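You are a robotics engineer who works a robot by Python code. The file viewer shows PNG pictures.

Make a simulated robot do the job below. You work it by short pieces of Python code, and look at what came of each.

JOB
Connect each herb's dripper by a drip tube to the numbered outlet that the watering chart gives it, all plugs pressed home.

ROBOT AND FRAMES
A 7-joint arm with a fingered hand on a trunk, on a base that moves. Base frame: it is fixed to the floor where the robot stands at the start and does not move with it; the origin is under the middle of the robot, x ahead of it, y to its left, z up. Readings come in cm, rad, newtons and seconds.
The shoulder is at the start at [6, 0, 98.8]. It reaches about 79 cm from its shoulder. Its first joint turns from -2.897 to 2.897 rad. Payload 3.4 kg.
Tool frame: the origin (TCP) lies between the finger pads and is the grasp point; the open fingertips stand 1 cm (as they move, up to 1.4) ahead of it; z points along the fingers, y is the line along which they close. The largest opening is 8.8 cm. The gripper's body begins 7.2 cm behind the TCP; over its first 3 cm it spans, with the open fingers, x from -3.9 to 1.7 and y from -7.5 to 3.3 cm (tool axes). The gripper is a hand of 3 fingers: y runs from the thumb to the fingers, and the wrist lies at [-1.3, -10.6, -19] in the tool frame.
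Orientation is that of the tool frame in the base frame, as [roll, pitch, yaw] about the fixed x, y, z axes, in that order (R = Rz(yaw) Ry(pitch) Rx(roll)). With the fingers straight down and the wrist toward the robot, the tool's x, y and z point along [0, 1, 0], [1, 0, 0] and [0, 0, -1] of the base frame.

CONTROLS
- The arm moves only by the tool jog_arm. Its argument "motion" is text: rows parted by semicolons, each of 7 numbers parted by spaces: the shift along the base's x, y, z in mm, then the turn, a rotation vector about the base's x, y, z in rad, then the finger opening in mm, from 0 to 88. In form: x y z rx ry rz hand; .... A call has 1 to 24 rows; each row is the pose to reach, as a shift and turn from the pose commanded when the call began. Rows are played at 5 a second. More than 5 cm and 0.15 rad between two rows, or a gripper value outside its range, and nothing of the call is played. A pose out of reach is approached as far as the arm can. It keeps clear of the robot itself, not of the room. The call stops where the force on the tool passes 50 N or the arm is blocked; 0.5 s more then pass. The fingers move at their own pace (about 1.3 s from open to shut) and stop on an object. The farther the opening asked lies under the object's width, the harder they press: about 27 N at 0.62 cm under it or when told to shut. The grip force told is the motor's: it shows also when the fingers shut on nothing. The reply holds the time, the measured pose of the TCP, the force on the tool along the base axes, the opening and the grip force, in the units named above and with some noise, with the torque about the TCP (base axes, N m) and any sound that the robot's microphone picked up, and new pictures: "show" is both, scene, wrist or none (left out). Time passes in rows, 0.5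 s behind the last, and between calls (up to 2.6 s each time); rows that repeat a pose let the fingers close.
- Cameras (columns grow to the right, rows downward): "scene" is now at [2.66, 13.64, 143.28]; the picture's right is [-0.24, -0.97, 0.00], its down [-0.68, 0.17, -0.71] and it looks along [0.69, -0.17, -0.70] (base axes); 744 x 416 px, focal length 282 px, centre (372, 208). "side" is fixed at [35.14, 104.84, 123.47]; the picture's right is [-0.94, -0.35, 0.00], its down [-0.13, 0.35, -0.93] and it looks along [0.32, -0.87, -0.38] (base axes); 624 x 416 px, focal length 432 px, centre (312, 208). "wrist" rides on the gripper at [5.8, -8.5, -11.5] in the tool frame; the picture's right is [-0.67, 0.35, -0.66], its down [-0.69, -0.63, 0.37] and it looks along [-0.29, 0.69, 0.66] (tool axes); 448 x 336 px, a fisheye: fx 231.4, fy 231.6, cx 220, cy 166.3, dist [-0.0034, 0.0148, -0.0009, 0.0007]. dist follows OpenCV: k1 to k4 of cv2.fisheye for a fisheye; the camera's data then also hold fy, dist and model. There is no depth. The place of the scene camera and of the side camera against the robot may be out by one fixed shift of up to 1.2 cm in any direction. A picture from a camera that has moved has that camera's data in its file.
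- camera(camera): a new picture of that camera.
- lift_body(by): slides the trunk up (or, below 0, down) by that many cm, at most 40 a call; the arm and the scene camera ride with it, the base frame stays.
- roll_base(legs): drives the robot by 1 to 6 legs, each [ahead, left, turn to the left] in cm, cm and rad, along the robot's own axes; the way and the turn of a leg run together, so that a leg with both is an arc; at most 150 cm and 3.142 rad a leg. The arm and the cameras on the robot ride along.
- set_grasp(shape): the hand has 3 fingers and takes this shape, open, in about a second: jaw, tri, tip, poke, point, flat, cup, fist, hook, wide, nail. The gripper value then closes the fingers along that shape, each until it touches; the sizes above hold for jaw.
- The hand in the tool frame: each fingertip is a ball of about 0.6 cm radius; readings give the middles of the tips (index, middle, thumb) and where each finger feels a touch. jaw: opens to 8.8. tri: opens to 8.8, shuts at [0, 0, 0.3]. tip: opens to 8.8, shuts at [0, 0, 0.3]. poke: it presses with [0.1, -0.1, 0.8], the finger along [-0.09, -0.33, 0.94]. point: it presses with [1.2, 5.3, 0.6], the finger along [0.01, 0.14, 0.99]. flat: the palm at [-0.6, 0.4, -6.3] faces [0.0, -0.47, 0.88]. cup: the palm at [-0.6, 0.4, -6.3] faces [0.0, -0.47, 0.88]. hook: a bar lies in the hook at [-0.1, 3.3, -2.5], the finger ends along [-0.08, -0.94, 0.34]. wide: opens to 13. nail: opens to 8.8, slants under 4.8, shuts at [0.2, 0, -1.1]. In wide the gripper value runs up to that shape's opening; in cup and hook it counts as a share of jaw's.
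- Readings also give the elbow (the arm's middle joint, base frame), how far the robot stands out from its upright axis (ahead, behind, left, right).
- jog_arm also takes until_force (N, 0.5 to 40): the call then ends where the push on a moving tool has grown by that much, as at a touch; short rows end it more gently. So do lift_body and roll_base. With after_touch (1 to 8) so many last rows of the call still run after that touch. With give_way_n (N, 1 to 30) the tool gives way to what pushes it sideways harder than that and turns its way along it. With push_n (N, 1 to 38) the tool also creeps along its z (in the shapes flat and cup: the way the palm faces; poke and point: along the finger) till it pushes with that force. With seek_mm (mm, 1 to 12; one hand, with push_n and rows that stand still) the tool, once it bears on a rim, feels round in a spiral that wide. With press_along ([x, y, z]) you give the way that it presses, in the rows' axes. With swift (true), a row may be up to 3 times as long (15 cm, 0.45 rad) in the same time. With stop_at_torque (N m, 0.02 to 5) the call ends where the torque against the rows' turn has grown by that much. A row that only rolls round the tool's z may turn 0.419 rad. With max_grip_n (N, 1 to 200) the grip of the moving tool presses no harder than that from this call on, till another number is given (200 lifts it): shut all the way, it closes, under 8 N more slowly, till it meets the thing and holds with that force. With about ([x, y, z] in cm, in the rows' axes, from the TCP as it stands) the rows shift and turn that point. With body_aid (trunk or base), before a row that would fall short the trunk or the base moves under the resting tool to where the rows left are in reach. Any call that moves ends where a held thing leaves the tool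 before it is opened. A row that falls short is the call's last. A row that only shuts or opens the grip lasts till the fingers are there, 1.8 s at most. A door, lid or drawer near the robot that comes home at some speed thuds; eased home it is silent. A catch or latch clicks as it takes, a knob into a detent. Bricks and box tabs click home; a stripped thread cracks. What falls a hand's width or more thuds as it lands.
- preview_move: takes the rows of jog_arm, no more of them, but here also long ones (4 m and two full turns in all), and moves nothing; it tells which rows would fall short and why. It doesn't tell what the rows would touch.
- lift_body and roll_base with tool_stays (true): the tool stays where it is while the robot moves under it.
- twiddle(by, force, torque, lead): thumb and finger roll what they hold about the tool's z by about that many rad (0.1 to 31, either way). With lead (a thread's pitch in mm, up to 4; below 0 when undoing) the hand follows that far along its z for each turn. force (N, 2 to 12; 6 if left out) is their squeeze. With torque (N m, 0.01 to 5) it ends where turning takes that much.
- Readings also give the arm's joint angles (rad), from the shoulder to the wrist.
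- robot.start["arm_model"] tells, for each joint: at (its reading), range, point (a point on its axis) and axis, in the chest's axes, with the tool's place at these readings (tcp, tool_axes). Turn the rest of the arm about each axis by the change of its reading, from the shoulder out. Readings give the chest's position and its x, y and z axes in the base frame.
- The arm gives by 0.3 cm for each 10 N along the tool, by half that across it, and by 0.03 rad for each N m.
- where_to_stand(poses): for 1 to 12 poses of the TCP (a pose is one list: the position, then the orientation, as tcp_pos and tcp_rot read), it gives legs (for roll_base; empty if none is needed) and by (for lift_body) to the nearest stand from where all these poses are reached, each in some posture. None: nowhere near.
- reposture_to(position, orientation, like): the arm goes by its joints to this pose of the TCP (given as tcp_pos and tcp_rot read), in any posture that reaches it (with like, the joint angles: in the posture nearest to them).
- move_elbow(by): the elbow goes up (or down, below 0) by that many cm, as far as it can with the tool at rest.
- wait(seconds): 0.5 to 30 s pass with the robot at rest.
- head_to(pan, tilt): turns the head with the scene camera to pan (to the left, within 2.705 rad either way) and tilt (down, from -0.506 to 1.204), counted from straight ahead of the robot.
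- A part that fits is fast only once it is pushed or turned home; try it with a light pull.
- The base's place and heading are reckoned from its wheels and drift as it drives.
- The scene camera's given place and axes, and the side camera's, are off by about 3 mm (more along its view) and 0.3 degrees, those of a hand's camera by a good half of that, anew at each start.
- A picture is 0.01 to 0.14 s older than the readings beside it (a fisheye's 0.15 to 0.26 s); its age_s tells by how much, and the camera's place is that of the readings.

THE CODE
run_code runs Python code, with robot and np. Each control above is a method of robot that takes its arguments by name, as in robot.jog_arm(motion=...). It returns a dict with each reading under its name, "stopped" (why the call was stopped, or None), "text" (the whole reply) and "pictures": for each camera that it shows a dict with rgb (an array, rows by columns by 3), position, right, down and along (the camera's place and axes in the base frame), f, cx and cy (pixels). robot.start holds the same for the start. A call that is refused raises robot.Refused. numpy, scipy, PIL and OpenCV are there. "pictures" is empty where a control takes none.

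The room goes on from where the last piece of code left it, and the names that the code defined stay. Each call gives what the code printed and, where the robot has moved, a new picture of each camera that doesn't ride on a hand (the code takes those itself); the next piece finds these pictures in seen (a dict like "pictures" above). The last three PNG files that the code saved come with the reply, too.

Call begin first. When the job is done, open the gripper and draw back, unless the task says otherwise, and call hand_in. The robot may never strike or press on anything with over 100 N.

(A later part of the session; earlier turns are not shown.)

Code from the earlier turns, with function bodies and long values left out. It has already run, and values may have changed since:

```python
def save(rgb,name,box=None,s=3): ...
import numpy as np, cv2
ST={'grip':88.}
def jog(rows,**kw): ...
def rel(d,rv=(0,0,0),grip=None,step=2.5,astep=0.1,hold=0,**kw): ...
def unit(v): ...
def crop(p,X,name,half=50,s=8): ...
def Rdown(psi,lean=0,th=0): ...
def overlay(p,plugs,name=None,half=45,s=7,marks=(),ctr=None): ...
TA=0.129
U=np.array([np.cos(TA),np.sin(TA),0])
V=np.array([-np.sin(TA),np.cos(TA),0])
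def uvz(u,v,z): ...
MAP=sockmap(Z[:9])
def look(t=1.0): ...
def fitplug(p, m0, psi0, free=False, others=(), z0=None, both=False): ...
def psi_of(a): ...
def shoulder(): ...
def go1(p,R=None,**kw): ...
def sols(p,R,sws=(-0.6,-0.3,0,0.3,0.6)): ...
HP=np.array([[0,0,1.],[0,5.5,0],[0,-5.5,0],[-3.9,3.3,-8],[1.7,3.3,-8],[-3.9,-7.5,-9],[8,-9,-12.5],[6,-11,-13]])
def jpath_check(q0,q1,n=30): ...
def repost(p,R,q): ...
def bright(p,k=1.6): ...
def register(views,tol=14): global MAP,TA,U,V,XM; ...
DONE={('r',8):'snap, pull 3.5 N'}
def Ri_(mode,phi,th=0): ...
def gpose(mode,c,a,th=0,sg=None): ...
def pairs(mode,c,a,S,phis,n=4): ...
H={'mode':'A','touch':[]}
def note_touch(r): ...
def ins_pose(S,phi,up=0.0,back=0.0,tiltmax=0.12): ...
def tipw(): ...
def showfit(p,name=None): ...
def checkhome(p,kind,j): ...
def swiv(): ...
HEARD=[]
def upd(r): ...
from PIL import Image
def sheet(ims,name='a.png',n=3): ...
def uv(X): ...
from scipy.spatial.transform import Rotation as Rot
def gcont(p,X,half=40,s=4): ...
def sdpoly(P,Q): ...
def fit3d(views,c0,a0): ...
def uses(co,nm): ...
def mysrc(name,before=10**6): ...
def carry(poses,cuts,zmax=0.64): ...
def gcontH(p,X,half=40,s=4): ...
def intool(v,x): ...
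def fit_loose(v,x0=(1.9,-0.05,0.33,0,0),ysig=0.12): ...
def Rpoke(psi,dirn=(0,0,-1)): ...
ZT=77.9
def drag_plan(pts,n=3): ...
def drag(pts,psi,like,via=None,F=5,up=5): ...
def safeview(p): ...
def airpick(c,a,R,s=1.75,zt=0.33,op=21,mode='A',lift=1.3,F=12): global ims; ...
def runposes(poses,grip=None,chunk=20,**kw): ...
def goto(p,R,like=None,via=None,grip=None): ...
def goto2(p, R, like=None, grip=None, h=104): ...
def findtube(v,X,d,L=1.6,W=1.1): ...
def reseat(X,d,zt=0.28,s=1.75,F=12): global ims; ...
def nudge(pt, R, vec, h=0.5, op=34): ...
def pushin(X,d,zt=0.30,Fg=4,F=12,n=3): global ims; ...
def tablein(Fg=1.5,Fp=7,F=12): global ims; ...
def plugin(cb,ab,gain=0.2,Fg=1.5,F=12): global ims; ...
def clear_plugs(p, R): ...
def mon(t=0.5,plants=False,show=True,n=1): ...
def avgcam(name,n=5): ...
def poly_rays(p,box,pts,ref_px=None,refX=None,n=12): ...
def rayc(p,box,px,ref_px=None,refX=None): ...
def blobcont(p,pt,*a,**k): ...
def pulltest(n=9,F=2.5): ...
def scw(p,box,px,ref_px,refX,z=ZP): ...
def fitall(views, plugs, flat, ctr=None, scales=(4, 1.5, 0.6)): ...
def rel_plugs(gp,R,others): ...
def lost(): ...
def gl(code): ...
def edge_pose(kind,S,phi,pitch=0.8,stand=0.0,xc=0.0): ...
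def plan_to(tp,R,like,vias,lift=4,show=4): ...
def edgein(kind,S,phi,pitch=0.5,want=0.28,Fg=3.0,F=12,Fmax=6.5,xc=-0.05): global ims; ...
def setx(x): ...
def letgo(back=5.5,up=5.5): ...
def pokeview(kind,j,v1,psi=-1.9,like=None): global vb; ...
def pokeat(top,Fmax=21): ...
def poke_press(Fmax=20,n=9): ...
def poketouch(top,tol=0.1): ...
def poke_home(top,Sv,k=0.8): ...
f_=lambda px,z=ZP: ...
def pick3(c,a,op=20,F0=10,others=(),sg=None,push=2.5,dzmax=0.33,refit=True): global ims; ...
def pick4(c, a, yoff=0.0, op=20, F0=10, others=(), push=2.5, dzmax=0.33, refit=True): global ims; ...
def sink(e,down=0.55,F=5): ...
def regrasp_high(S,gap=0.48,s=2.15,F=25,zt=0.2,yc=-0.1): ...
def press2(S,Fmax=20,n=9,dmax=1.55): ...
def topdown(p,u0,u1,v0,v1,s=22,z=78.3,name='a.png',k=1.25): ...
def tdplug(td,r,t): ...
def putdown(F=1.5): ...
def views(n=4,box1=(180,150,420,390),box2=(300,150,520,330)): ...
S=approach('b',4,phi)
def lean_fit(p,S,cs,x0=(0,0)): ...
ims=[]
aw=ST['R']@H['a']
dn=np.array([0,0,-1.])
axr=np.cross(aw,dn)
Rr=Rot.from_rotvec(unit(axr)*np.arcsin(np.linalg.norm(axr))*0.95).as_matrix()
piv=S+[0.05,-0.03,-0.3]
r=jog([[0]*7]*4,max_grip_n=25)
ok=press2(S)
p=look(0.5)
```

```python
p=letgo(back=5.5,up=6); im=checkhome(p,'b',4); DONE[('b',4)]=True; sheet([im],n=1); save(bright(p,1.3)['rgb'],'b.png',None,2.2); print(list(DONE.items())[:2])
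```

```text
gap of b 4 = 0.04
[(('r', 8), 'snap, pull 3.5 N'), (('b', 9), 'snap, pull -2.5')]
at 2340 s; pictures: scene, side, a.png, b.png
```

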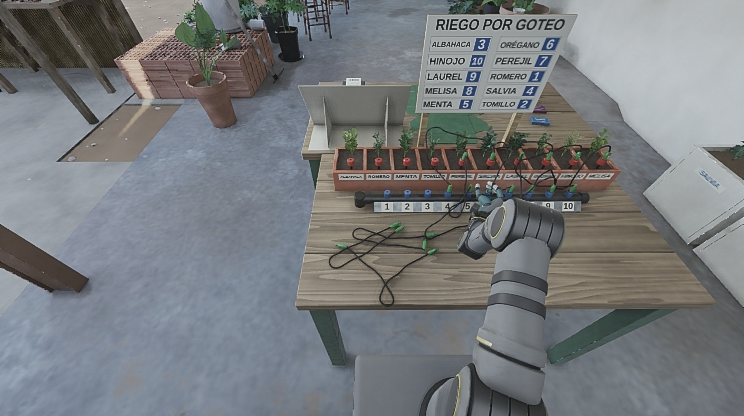

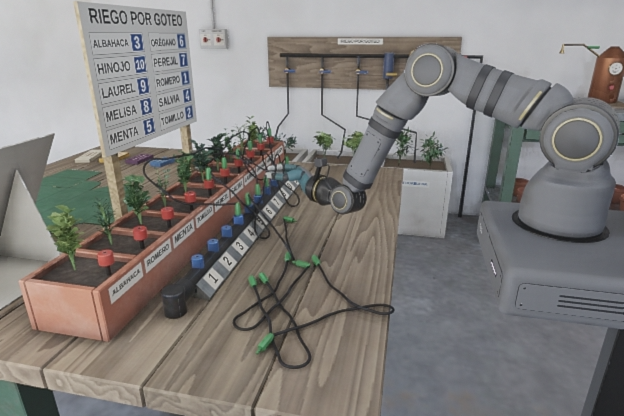

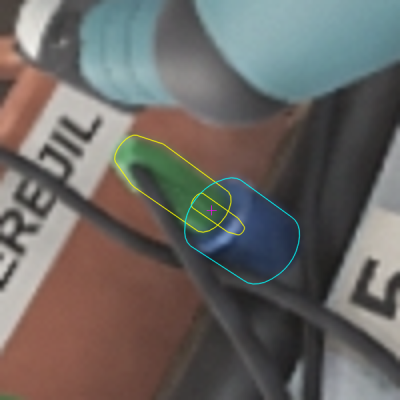

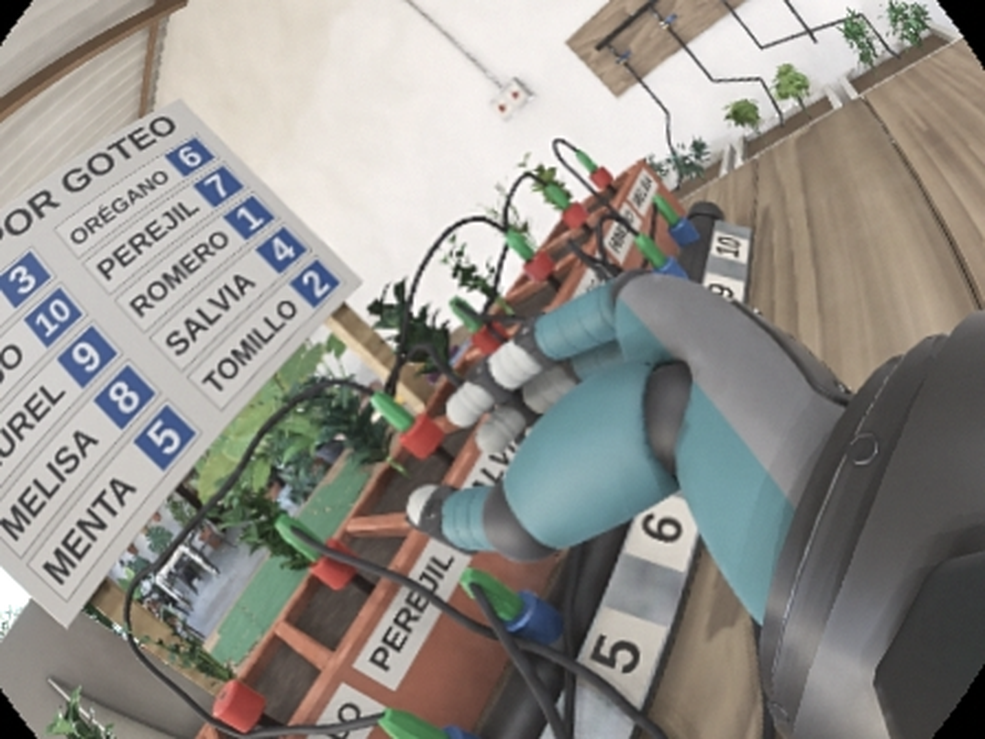

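```python
rel([0,0,6]-U*8); v=goto2(uvz(66,12,98),Rdown(-1.44,0.5),grip=22)
r=robot.roll_base(legs=[[7.5,0,0]]); upd(r); look(); print(uv(shoulder()),ST['q'],uv(ST['p']))
va=goto2(uvz(79,12,98),Rdown(-1.1,0.25)); vb=goto2(uvz(79,22,98),Rdown(-1.44,0.15)); register([va,vb])
v1=goto2(uvz(72,6,95),Rdown(-1.44,0.5)); td=topdown(v1,52,90,-10,38,24); print(ST['q'])
```

```text
joint path: lowest z, farthest u (np.float64(96.2), np.float64(80.8))
q [ 0.28  0.54  0.03  1.46  0.03  1.   -0.28]
[ 29.07  22.52 108.93] [ 0.28  0.54  0.03  1.47  0.03  1.   -0.28] [73.58 11.91 97.75]
goto q [ 0.29  0.59  0.    1.4   0.31  0.85 -0.81] 0 1.16
travel rows 6 clear 99.0 end [76.93 21.61 98.  ]
goto q [ 0.04  0.42  0.    1.68  0.05  0.54 -0.09] 0 0.88
travel rows 8 clear 9.8 end [75.7  31.53 98.  ]
register [ 0.06 -0.02 -0.06  0.  ] [5, 5] med 0.14
goto q [ 0.39  0.59  0.    1.48  0.07  0.94 -0.44] 0 1.07
travel rows 10 clear 8.9 end [70.7  14.88 95.  ]
[ 0.38  0.59 -0.    1.48  0.07  0.94 -0.43]
at 2361 s; pictures: scene, side, a.png
```

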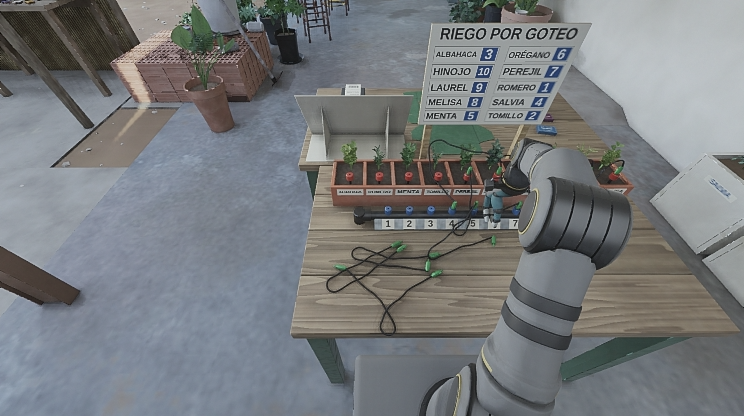

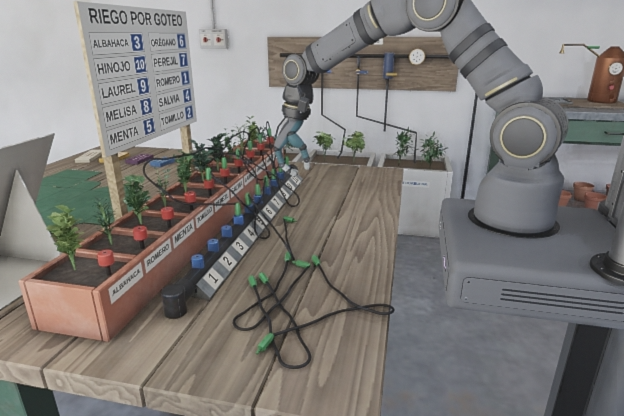

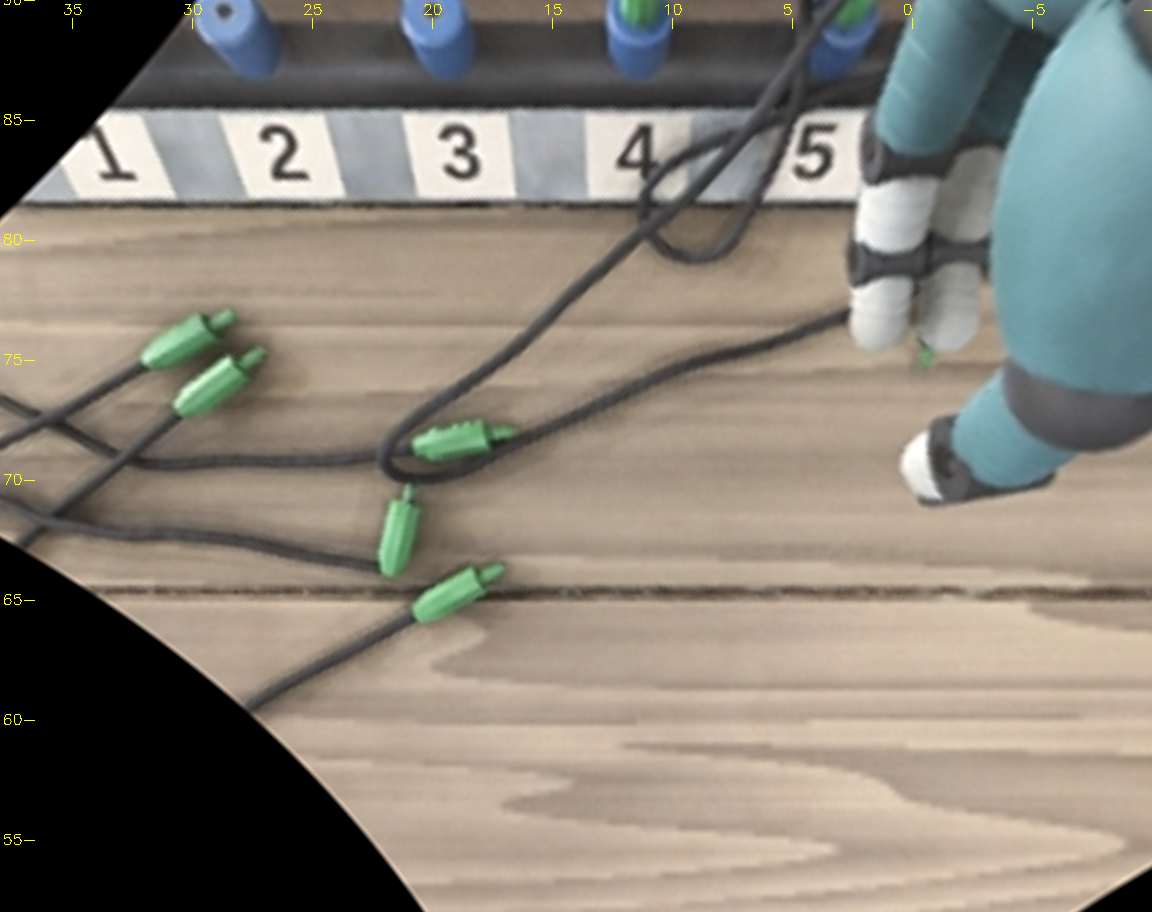

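```python
v1=goto2(uvz(73,-5,90),Rdown(-1.44,0.4)); td=topdown(v1,65,90,-12,20,36); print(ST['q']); print(mysrc('lowest')); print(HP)
```

```text
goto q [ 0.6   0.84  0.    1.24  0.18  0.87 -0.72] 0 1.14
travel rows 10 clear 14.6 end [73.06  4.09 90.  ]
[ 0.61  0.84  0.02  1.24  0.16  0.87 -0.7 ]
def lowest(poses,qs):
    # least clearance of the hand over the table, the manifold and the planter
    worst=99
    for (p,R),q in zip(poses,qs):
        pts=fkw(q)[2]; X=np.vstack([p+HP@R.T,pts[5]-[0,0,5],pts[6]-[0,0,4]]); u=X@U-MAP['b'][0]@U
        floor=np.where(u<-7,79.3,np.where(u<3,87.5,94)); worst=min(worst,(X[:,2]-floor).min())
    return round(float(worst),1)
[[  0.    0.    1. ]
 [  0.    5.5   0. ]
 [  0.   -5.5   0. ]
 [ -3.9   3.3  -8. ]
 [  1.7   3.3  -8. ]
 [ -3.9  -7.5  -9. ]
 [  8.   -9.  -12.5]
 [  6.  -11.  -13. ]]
at 2365 s; pictures: scene, side, a.png
```

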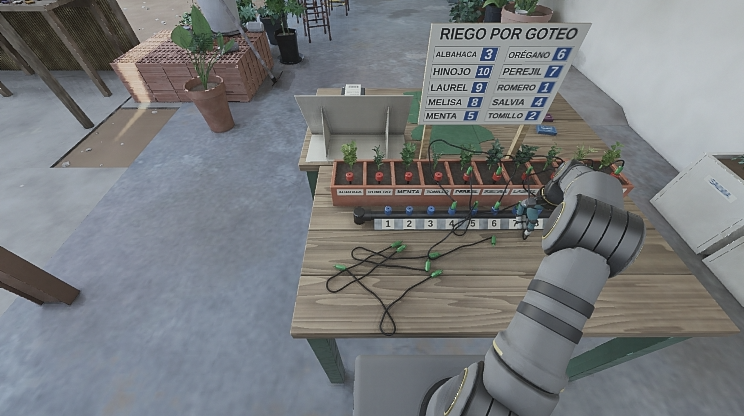

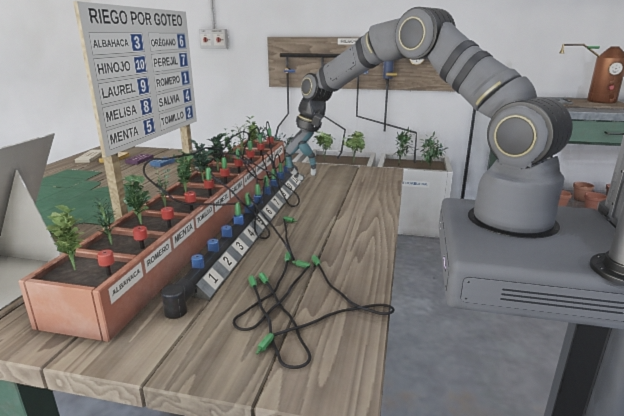

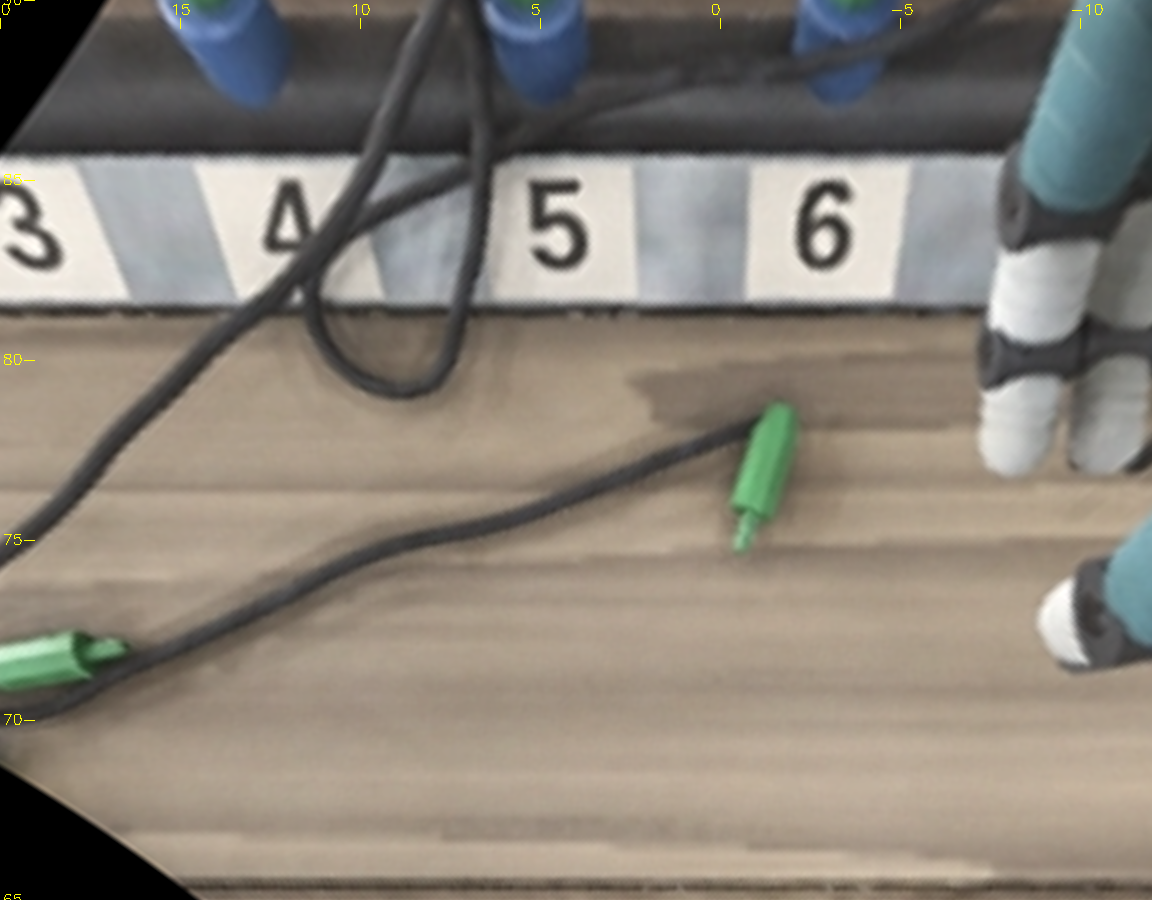

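```python
print(mysrc('shove')); print(mysrc('nudge'))
c4b,a4b=tdplug(td,(783,404),(740,550)); c4b,a4b,rms,fr=fitplug(v1,c4b-a4b*1.5,psi_of(a4b)); print(uv(c4b),uv(a4b),rms,fr)
d1=[uvz(75.4,1.3,ZT),uvz(75.7,-1.5,ZT),uvz(76.8,-3.6,ZT)]; o=drag_plan(d1,5)
d2=[uvz(79.6,-3.0,ZT),uvz(74,-3,ZT)]; o=drag_plan(d2,5)
```

```text
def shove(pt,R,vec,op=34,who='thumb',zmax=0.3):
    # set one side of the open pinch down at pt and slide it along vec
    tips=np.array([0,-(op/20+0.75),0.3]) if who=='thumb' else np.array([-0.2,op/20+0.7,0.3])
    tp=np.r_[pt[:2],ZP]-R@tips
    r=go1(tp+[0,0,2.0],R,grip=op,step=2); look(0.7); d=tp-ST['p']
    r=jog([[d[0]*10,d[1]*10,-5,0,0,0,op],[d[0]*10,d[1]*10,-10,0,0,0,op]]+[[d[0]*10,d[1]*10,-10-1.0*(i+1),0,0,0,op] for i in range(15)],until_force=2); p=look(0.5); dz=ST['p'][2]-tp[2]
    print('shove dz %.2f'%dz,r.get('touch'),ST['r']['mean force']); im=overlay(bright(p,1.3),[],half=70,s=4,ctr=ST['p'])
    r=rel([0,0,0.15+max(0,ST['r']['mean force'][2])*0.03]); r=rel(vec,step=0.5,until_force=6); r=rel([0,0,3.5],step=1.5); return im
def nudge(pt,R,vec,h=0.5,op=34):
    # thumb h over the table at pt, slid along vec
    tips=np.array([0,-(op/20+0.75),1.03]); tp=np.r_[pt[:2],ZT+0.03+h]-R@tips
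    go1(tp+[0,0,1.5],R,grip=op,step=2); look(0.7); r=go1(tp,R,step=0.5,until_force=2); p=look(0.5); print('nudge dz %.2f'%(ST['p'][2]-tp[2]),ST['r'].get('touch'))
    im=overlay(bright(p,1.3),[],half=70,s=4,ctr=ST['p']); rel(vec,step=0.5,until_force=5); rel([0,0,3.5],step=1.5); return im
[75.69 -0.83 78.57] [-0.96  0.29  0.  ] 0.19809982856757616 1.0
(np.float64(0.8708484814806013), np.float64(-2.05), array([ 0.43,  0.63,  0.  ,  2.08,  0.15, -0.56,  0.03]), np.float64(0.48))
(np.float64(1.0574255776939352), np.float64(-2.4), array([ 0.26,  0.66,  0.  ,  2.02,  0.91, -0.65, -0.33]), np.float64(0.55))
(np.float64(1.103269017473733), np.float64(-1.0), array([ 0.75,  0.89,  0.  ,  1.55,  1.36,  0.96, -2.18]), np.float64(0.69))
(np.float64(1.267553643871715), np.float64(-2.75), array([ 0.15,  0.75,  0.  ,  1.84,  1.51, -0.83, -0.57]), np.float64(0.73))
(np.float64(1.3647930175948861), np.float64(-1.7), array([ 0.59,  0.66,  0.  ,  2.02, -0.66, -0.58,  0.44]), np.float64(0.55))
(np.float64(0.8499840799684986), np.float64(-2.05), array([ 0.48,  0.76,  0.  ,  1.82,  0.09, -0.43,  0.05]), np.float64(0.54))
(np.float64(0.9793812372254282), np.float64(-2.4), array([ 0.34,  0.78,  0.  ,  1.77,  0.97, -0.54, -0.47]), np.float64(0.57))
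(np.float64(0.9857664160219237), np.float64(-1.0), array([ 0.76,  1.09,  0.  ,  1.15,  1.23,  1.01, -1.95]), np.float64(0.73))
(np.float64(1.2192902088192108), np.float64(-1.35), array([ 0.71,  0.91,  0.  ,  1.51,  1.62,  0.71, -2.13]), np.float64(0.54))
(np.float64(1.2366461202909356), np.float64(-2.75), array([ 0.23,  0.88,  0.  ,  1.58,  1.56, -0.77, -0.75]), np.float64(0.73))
at 2365 s; pictures: none, as the robot has not moved
```

```python
rel([0,0,3]); r=robot.set_grasp(shape='poke'); upd(r); ST['grip']=88; look()
d1=[uvz(75.8,0.9,ZT),uvz(75.7,-1.2,ZT),uvz(75.9,-2.6,ZT)]
im=drag(d1,-1.0,like=[1.36,0.96,-2.18],up=7)
rel(-U*1-V*4); v1=look(); td=topdown(v1,65,90,-12,20,36); Image.fromarray(np.asarray(im)).save('b.png')
```

```text
goto q [ 0.75  0.96  0.    1.49  1.37  0.95 -2.2 ] 0 0.81
travel rows 16 clear 5.4 end [75.    9.97 84.81]
touch dz -0.13 [[0.02, 0.17, 0.78], None, None] [-0.36, -0.15, 1.58]
[75.43 -1.18 78.7 ] [0.15, -0.26, 0.2] None
[76.03 -2.68 78.45] [-0.52, 0.24, 0.58] None
at 2387 s; pictures: scene, side, a.png, b.png
```

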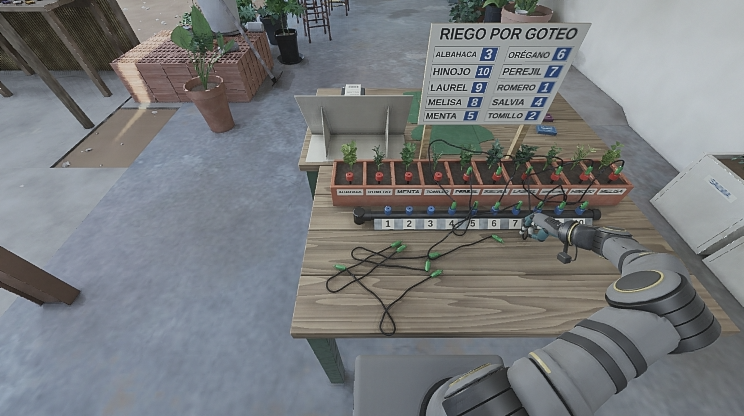

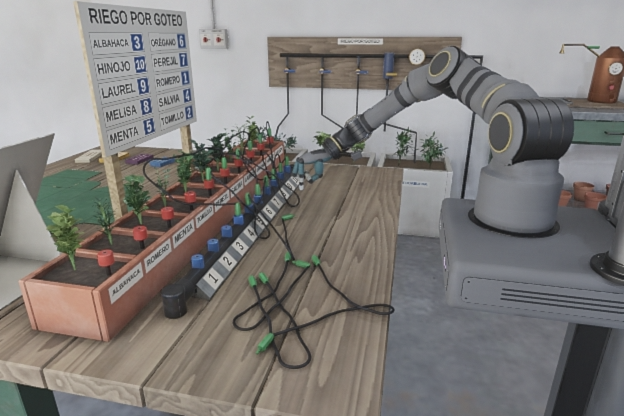

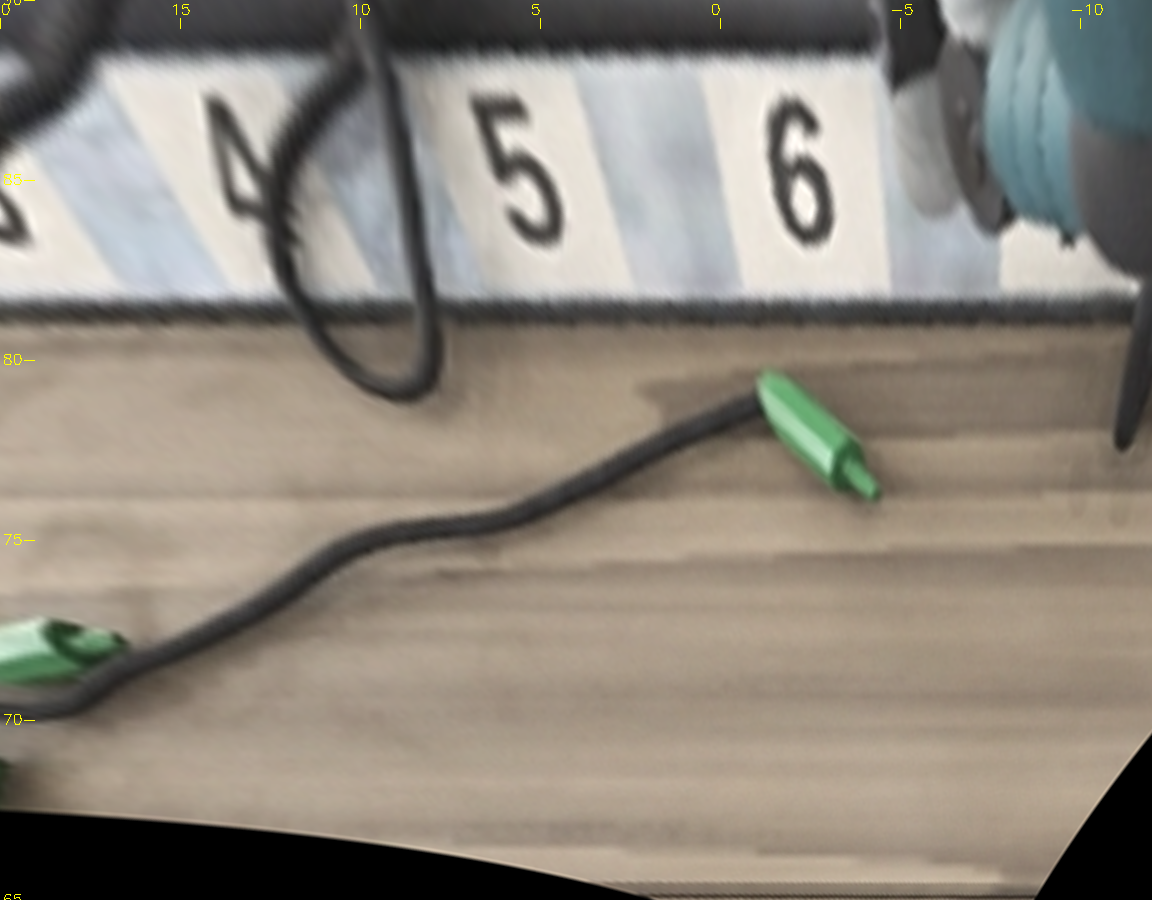

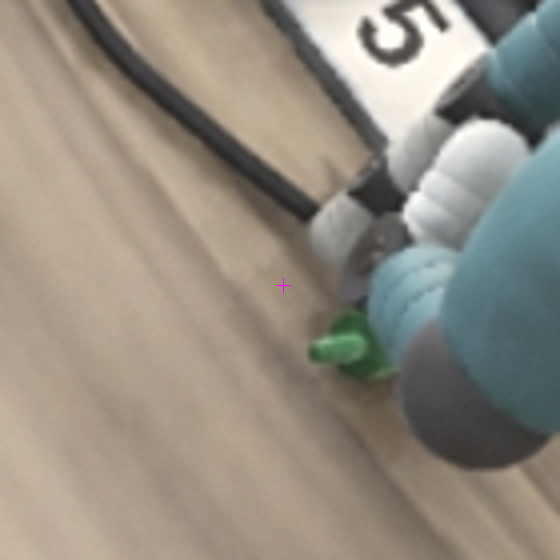

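```python
print(ST['q'],swiv(),ST['r']['elbow'])
c4b,a4b=tdplug(td,(768,380),(880,497)); c4b,a4b,rms,fr=fitplug(v1,c4b-a4b*1.5,psi_of(a4b)); print(uv(c4b),uv(a4b),rms,fr)
rel([0,0,6]-U*4); r=robot.set_grasp(shape='jaw'); upd(r); ST['grip']=88; jog([[0,0,0,0,0,0,22]]*3); look()
o=pairs('A',c4b,a4b,MAP['r'][2],(0.15,0.3,0.0,0.45),n=6)
print([clear_plugs(MAP['r'][2]+[0,0,1.6],Ri_('A',TA+f)) for f in (0,0.15,0.3,0.45)]); print(clear_plugs(*gpose('A',c4b,a4b)))
```

```text
[ 1.18  1.18  0.53  1.17  0.67  0.89 -1.84] 0.4928539743406091 [40.0, 4.72, 116.06]
[76.79 -3.58 78.57] [-0.69 -0.72  0.  ] 0.13376868168786793 0.9902912621359223
A 2.06 phi 0.15 g [ 0.12  1.01 -0.4   1.55  0.84  0.04 -0.31] -0.35 i [-0.23  1.22  0.    1.28  0.83 -1.1   1.11]
A 2.36 phi 0.0 g [ 0.12  1.01 -0.4   1.55  0.84  0.04 -0.31] -0.35 i [-0.28  1.29  0.    1.13  1.06 -1.16  0.96]
A 2.43 phi 0.3 g [ 0.12  1.01 -0.4   1.55  0.84  0.04 -0.31] -0.35 i [-0.17  1.18  0.    1.37  0.59 -1.06  1.25]
A 2.57 phi 0.15 g [ 0.43  0.96  0.    1.55  1.61 -0.2  -1.34] 0 i [-0.23  1.22  0.    1.28  0.83 -1.1   1.11]
A 2.65 phi 0.45 g [ 0.43  0.96  0.    1.55 -1.53  0.2   1.8 ] 0 i [-0.1   1.16  0.    1.42  0.34 -1.04  1.39]
A 2.66 phi 0.0 g [ 0.43  0.96  0.    1.55  1.61 -0.2  -1.34] 0 i [-0.28  1.29  0.    1.13  1.06 -1.16  0.96]
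wd grasp 45.6 44.3 ins [50.4, 49.0, 52.3, 48.2]
[(np.float64(10.15), ('b', 3, 3.0)), (np.float64(8.83), ('b', 3, 0)), (np.float64(7.52), ('b', 3, 3.0)), (np.float64(6.48), ('b', 3, 3.0))]
(np.float64(2.55), ('b', 5, 0))
at 2392 s; pictures: scene, side
```

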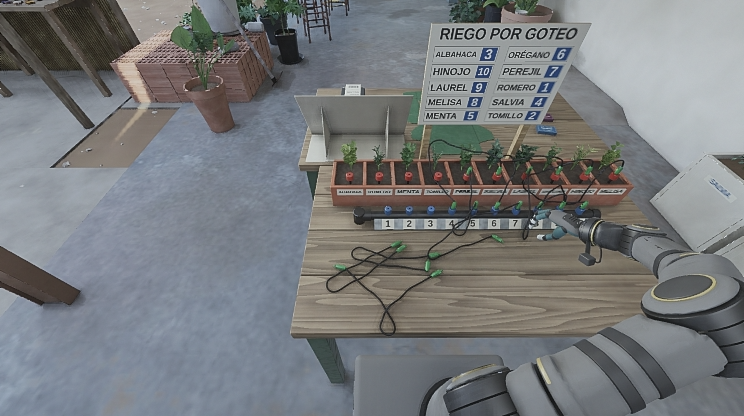

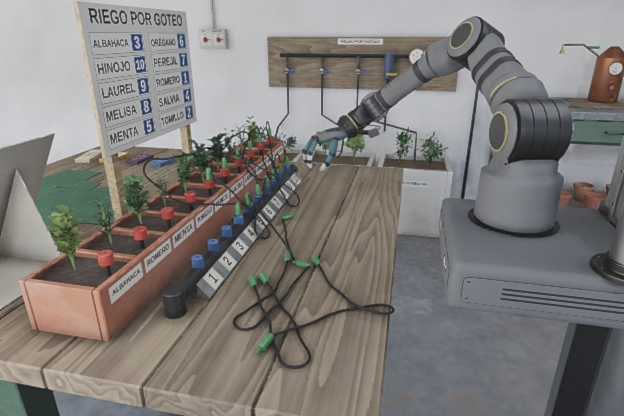

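```python
gp,R=gpose('A',c4b,a4b)
for dz in (0,5,10):
    print(dz,[(s[0],s[1]) for s in sols(gp+[0,0,dz],R,(-0.5,0,0.35,0.5)) if s[0][5]<0])
print(mysrc('jplan')); print(mysrc('best'))
```

```text
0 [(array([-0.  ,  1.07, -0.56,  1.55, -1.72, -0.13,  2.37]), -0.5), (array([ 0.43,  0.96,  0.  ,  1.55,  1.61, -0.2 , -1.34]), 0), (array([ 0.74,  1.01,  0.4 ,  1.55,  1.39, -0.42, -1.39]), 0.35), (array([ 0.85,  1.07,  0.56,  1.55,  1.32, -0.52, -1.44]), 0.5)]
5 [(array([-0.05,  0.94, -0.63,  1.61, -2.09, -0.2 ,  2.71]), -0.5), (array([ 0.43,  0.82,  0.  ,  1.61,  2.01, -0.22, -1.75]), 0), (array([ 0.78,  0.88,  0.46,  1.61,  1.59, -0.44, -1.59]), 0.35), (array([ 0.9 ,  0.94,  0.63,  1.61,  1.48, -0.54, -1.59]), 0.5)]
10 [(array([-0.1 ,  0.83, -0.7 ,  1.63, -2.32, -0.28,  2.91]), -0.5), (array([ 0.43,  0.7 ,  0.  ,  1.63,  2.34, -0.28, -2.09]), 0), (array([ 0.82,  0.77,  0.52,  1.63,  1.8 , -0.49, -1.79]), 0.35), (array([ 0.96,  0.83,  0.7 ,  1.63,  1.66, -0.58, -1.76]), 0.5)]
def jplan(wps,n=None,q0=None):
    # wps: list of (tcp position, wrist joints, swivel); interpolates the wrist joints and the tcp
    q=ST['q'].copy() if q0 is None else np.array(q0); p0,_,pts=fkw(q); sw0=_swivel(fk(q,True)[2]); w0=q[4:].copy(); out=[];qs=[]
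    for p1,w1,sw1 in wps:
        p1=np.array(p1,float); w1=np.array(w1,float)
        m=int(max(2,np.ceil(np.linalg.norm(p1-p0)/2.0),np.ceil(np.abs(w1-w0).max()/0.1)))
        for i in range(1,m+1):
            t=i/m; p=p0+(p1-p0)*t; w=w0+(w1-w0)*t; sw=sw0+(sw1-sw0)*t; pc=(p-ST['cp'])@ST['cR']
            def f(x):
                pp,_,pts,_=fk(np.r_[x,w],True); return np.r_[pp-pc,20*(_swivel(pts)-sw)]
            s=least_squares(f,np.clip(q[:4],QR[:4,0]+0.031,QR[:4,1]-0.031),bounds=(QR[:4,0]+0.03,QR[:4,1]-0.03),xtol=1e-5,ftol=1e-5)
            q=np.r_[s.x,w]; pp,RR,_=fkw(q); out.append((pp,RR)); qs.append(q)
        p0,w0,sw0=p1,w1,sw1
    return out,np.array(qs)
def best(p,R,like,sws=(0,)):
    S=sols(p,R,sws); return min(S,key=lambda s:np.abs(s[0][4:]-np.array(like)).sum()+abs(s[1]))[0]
at 2392 s; pictures: none, as the robot has not moved
```

```python
rel([0,0,6]); look(0.5)
p1=gp+[0,0,16]-U*3; q1=[s[0] for s in sols(p1,R,(0.4,)) if s[0][5]<0][0]; print(q1, jpath_check(ST['q'],q1))
assert jpath_check(ST['q'],q1)[0]>91
repost(p1,R,q1); look(0.5); print(ST['q'],swiv())
go1(gp+a4b*1.5+[0,0,5],R,grip=22); v=look(); print(ST['q'],swiv())
c4b,a4b,rms,fr=fitplug(v,c4b-a4b*1.5,psi_of(a4b)); print(uv(c4b),psi_of(a4b),rms,fr)
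sheet([overlay(bright(v,1.3),[(c4b,a4b)],half=90,s=4)],n=1); save(bright(v,1.3)['rgb'],'b.png',None,2)
```

```text
[ 1.06  0.61  0.75  1.76  1.91 -0.56 -1.93] (np.float64(93.9), np.float64(86.2))
joint path: lowest z, farthest u (np.float64(93.9), np.float64(86.2))
[ 1.06  0.61  0.75  1.76  1.91 -0.56 -1.94] 0.40316762184247545
[ 0.86  0.89  0.52  1.63  1.54 -0.46 -1.6 ] 0.400647916505603
[76.8  -3.32 78.57] -2.2097548110012086 0.19363912134438022 0.9512195121951219
at 2400 s; pictures: scene, side, a.png, b.png
```

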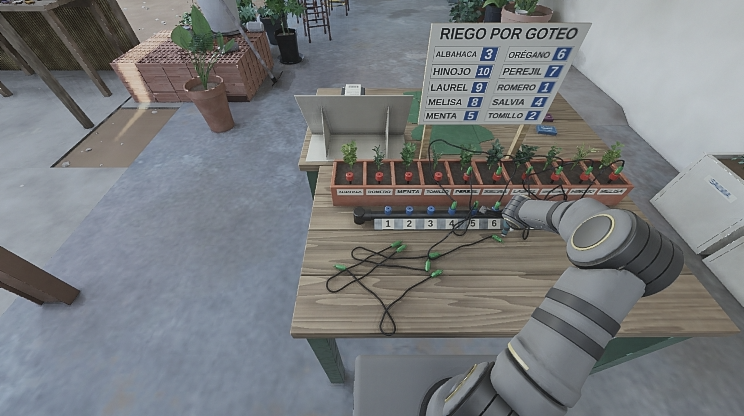

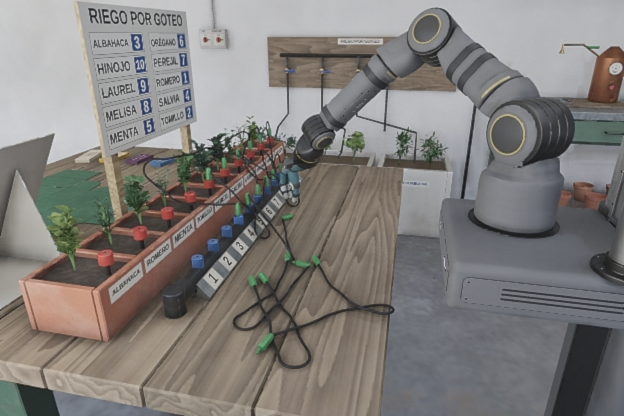

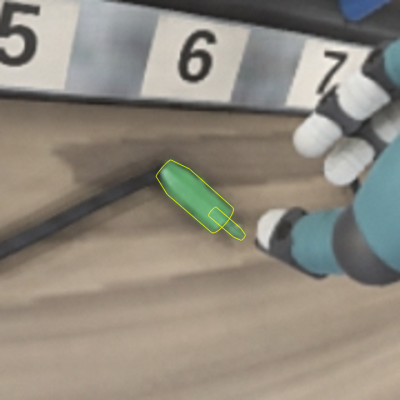

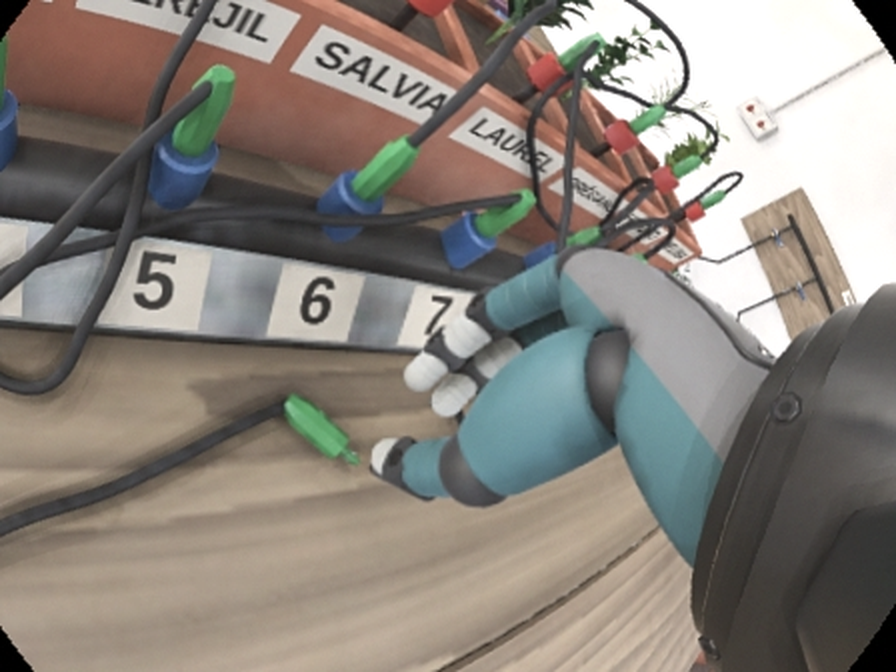

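```python
c,a=pick4(c4b,a4b,yoff=0.0,op=20,F0=10); sheet(ims+[showfit(ST['w'])],n=2); print(H['x'],ST['q'])
```

```text
multi [([76.69, 6.06], -2.21)] 0.21
down dz 0.28 tool [-1.74  0.06  0.57] [-0.09, 0.23, 0.79] [None, [-0.72, 1.46, 1.05], None] [[0.76, 1.72, 0.94], None, [0.25, -1.96, 0.92]]
shut 0.46 9.6 [[0.5, 0.42, 0.38], [-0.95, 0.51, 0.29], [0.04, -0.72, 0.33]] None
t 2410 w 0.47 g 10.3 x [ 1.81 -0.1   0.5   0.02  0.01  0.23] tip [-2.89 -0.16  0.46] (0.32, 49, np.float64(-0.08), np.float64(-0.0)) 
t 2411 w 0.47 g 9.9 x [ 1.78 -0.1   0.51  0.01 -0.01  0.22] tip [-2.86 -0.13  0.53] (0.31, 50, np.float64(-0.09), np.float64(-0.02)) 
[ 1.78 -0.1   0.51  0.01 -0.01  0.22] [ 0.78  0.99  0.47  1.57  1.44 -0.46 -1.47]
at 2411 s; pictures: scene, side, a.png
```

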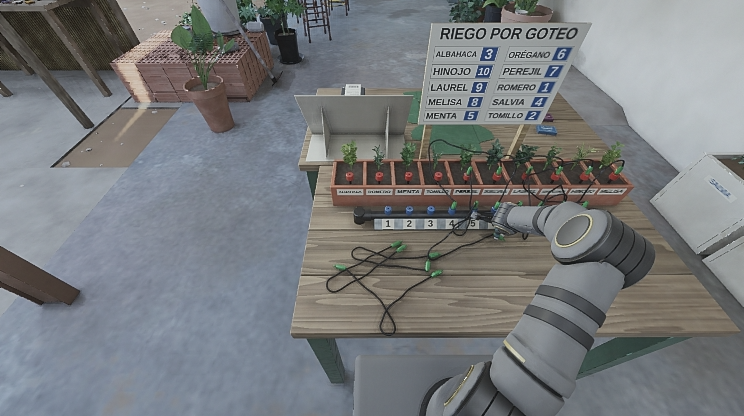

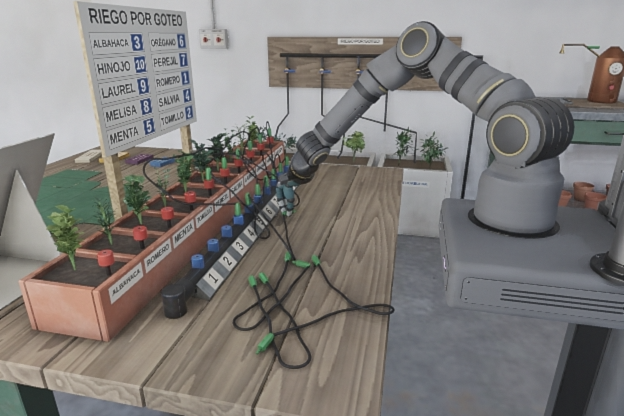

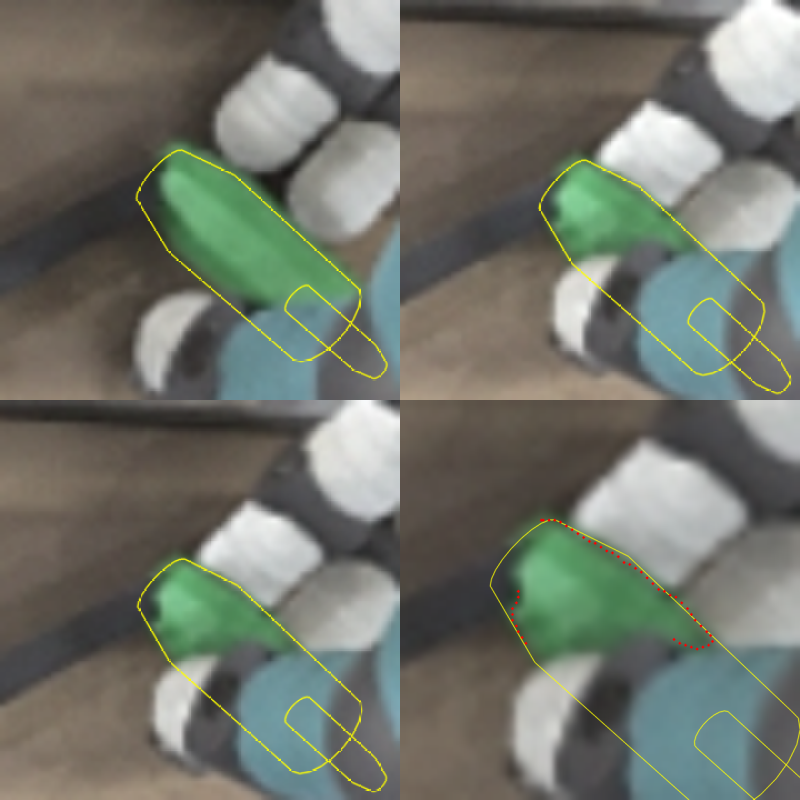

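```python
S=MAP['r'][2]; phi=0.15; tp,R=ins_pose(S,phi,4,3)
poses=plan_to(tp,R,[0.83,-1.1,1.11],[uvz(77,0,95),uvz(81,7,103),uvz(87,18,102)],lift=4,show=3)
```

```text
0 [77.69  7.41 82.34] plug [-0.6  -0.8  -0.02] low 81.3 [ 0.81  0.93  0.49  1.61  1.44 -0.46 -1.47]
3 [77.29  8.01 87.34] plug [-0.67 -0.74 -0.07] low 86.3 [ 0.84  0.78  0.54  1.74  1.39 -0.51 -1.28]
6 [76.76  8.93 91.94] plug [-0.75 -0.64 -0.17] low 91.0 [ 0.84  0.63  0.58  1.87  1.32 -0.58 -1.  ]
9 [76.85 10.61 96.14] plug [-0.78 -0.55 -0.3 ] low 94.8 [ 0.83  0.51  0.61  1.96  1.26 -0.65 -0.72]
12 [78.18 13.8  99.57] plug [-0.74 -0.49 -0.45] low 98.0 [ 0.73  0.44  0.6   2.    1.19 -0.73 -0.44]
15 [ 79.51  16.99 103.  ] plug [-0.66 -0.43 -0.62] low 101.3 [ 0.6   0.39  0.55  2.02  1.12 -0.8  -0.16]
18 [ 81.48  21.98 102.57] plug [-0.56 -0.38 -0.74] low 101.0 [ 0.32  0.45  0.37  1.98  1.06 -0.88  0.12]
21 [ 83.44  26.98 102.14] plug [-0.42 -0.31 -0.85] low 100.8 [ 0.08  0.55  0.22  1.92  0.99 -0.95  0.4 ]
24 [ 85.24  30.7  100.67] plug [-0.28 -0.22 -0.94] low 98.7 [-0.08  0.69  0.11  1.82  0.92 -1.03  0.68]
27 [86.95 33.79 98.68] plug [-0.12 -0.1  -0.99] low 94.4 [-0.18  0.86  0.04  1.69  0.86 -1.1   0.96]
29 [88.09 35.84 97.35] plug [-0.  0. -1.] low 91.2 [-0.23  0.99 -0.    1.58  0.81 -1.15  1.15]
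clear 2.0
every row is in reach 30
at 2411 s; pictures: scene, side
```

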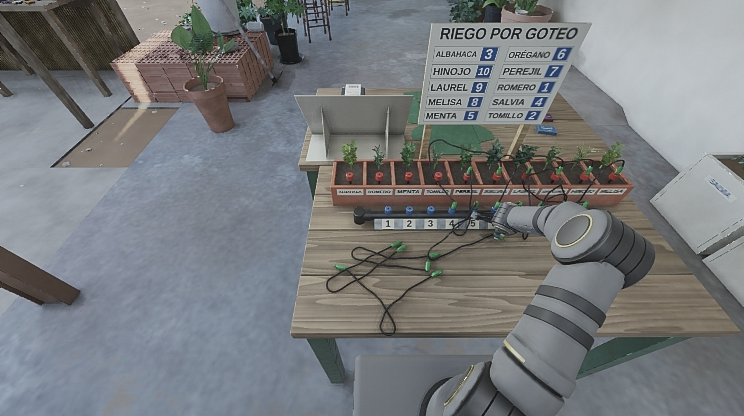

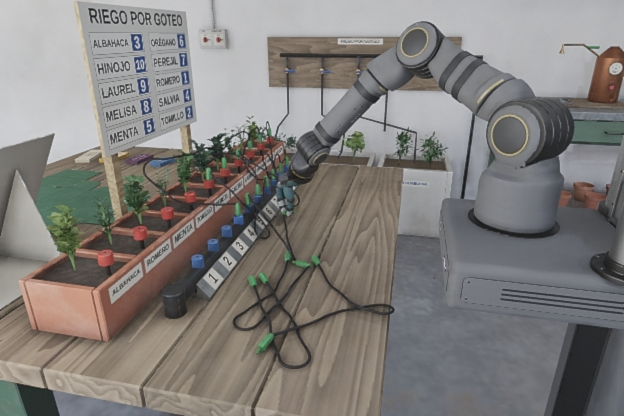

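```python
ims=[]; carry(poses[:16],[7]); views(box1=(150,90,390,330),box2=(340,110,560,290))
```

```text
t 2414 w 0.47 g 10.3 x [ 1.82 -0.1   0.48  0.02 -0.04  0.24] tip [-2.9  -0.14  0.59] (0.35, 53, np.float64(-0.09), np.float64(-0.0)) 
t 2417 w 0.47 g 10.3 x [ 1.72 -0.1   0.5   0.02  0.04  0.11] tip [-2.8  -0.15  0.39] (0.23, 55, np.float64(-0.09), np.float64(0.01))
at 2417 s; pictures: scene, side, a.png, b.png, c.png
```

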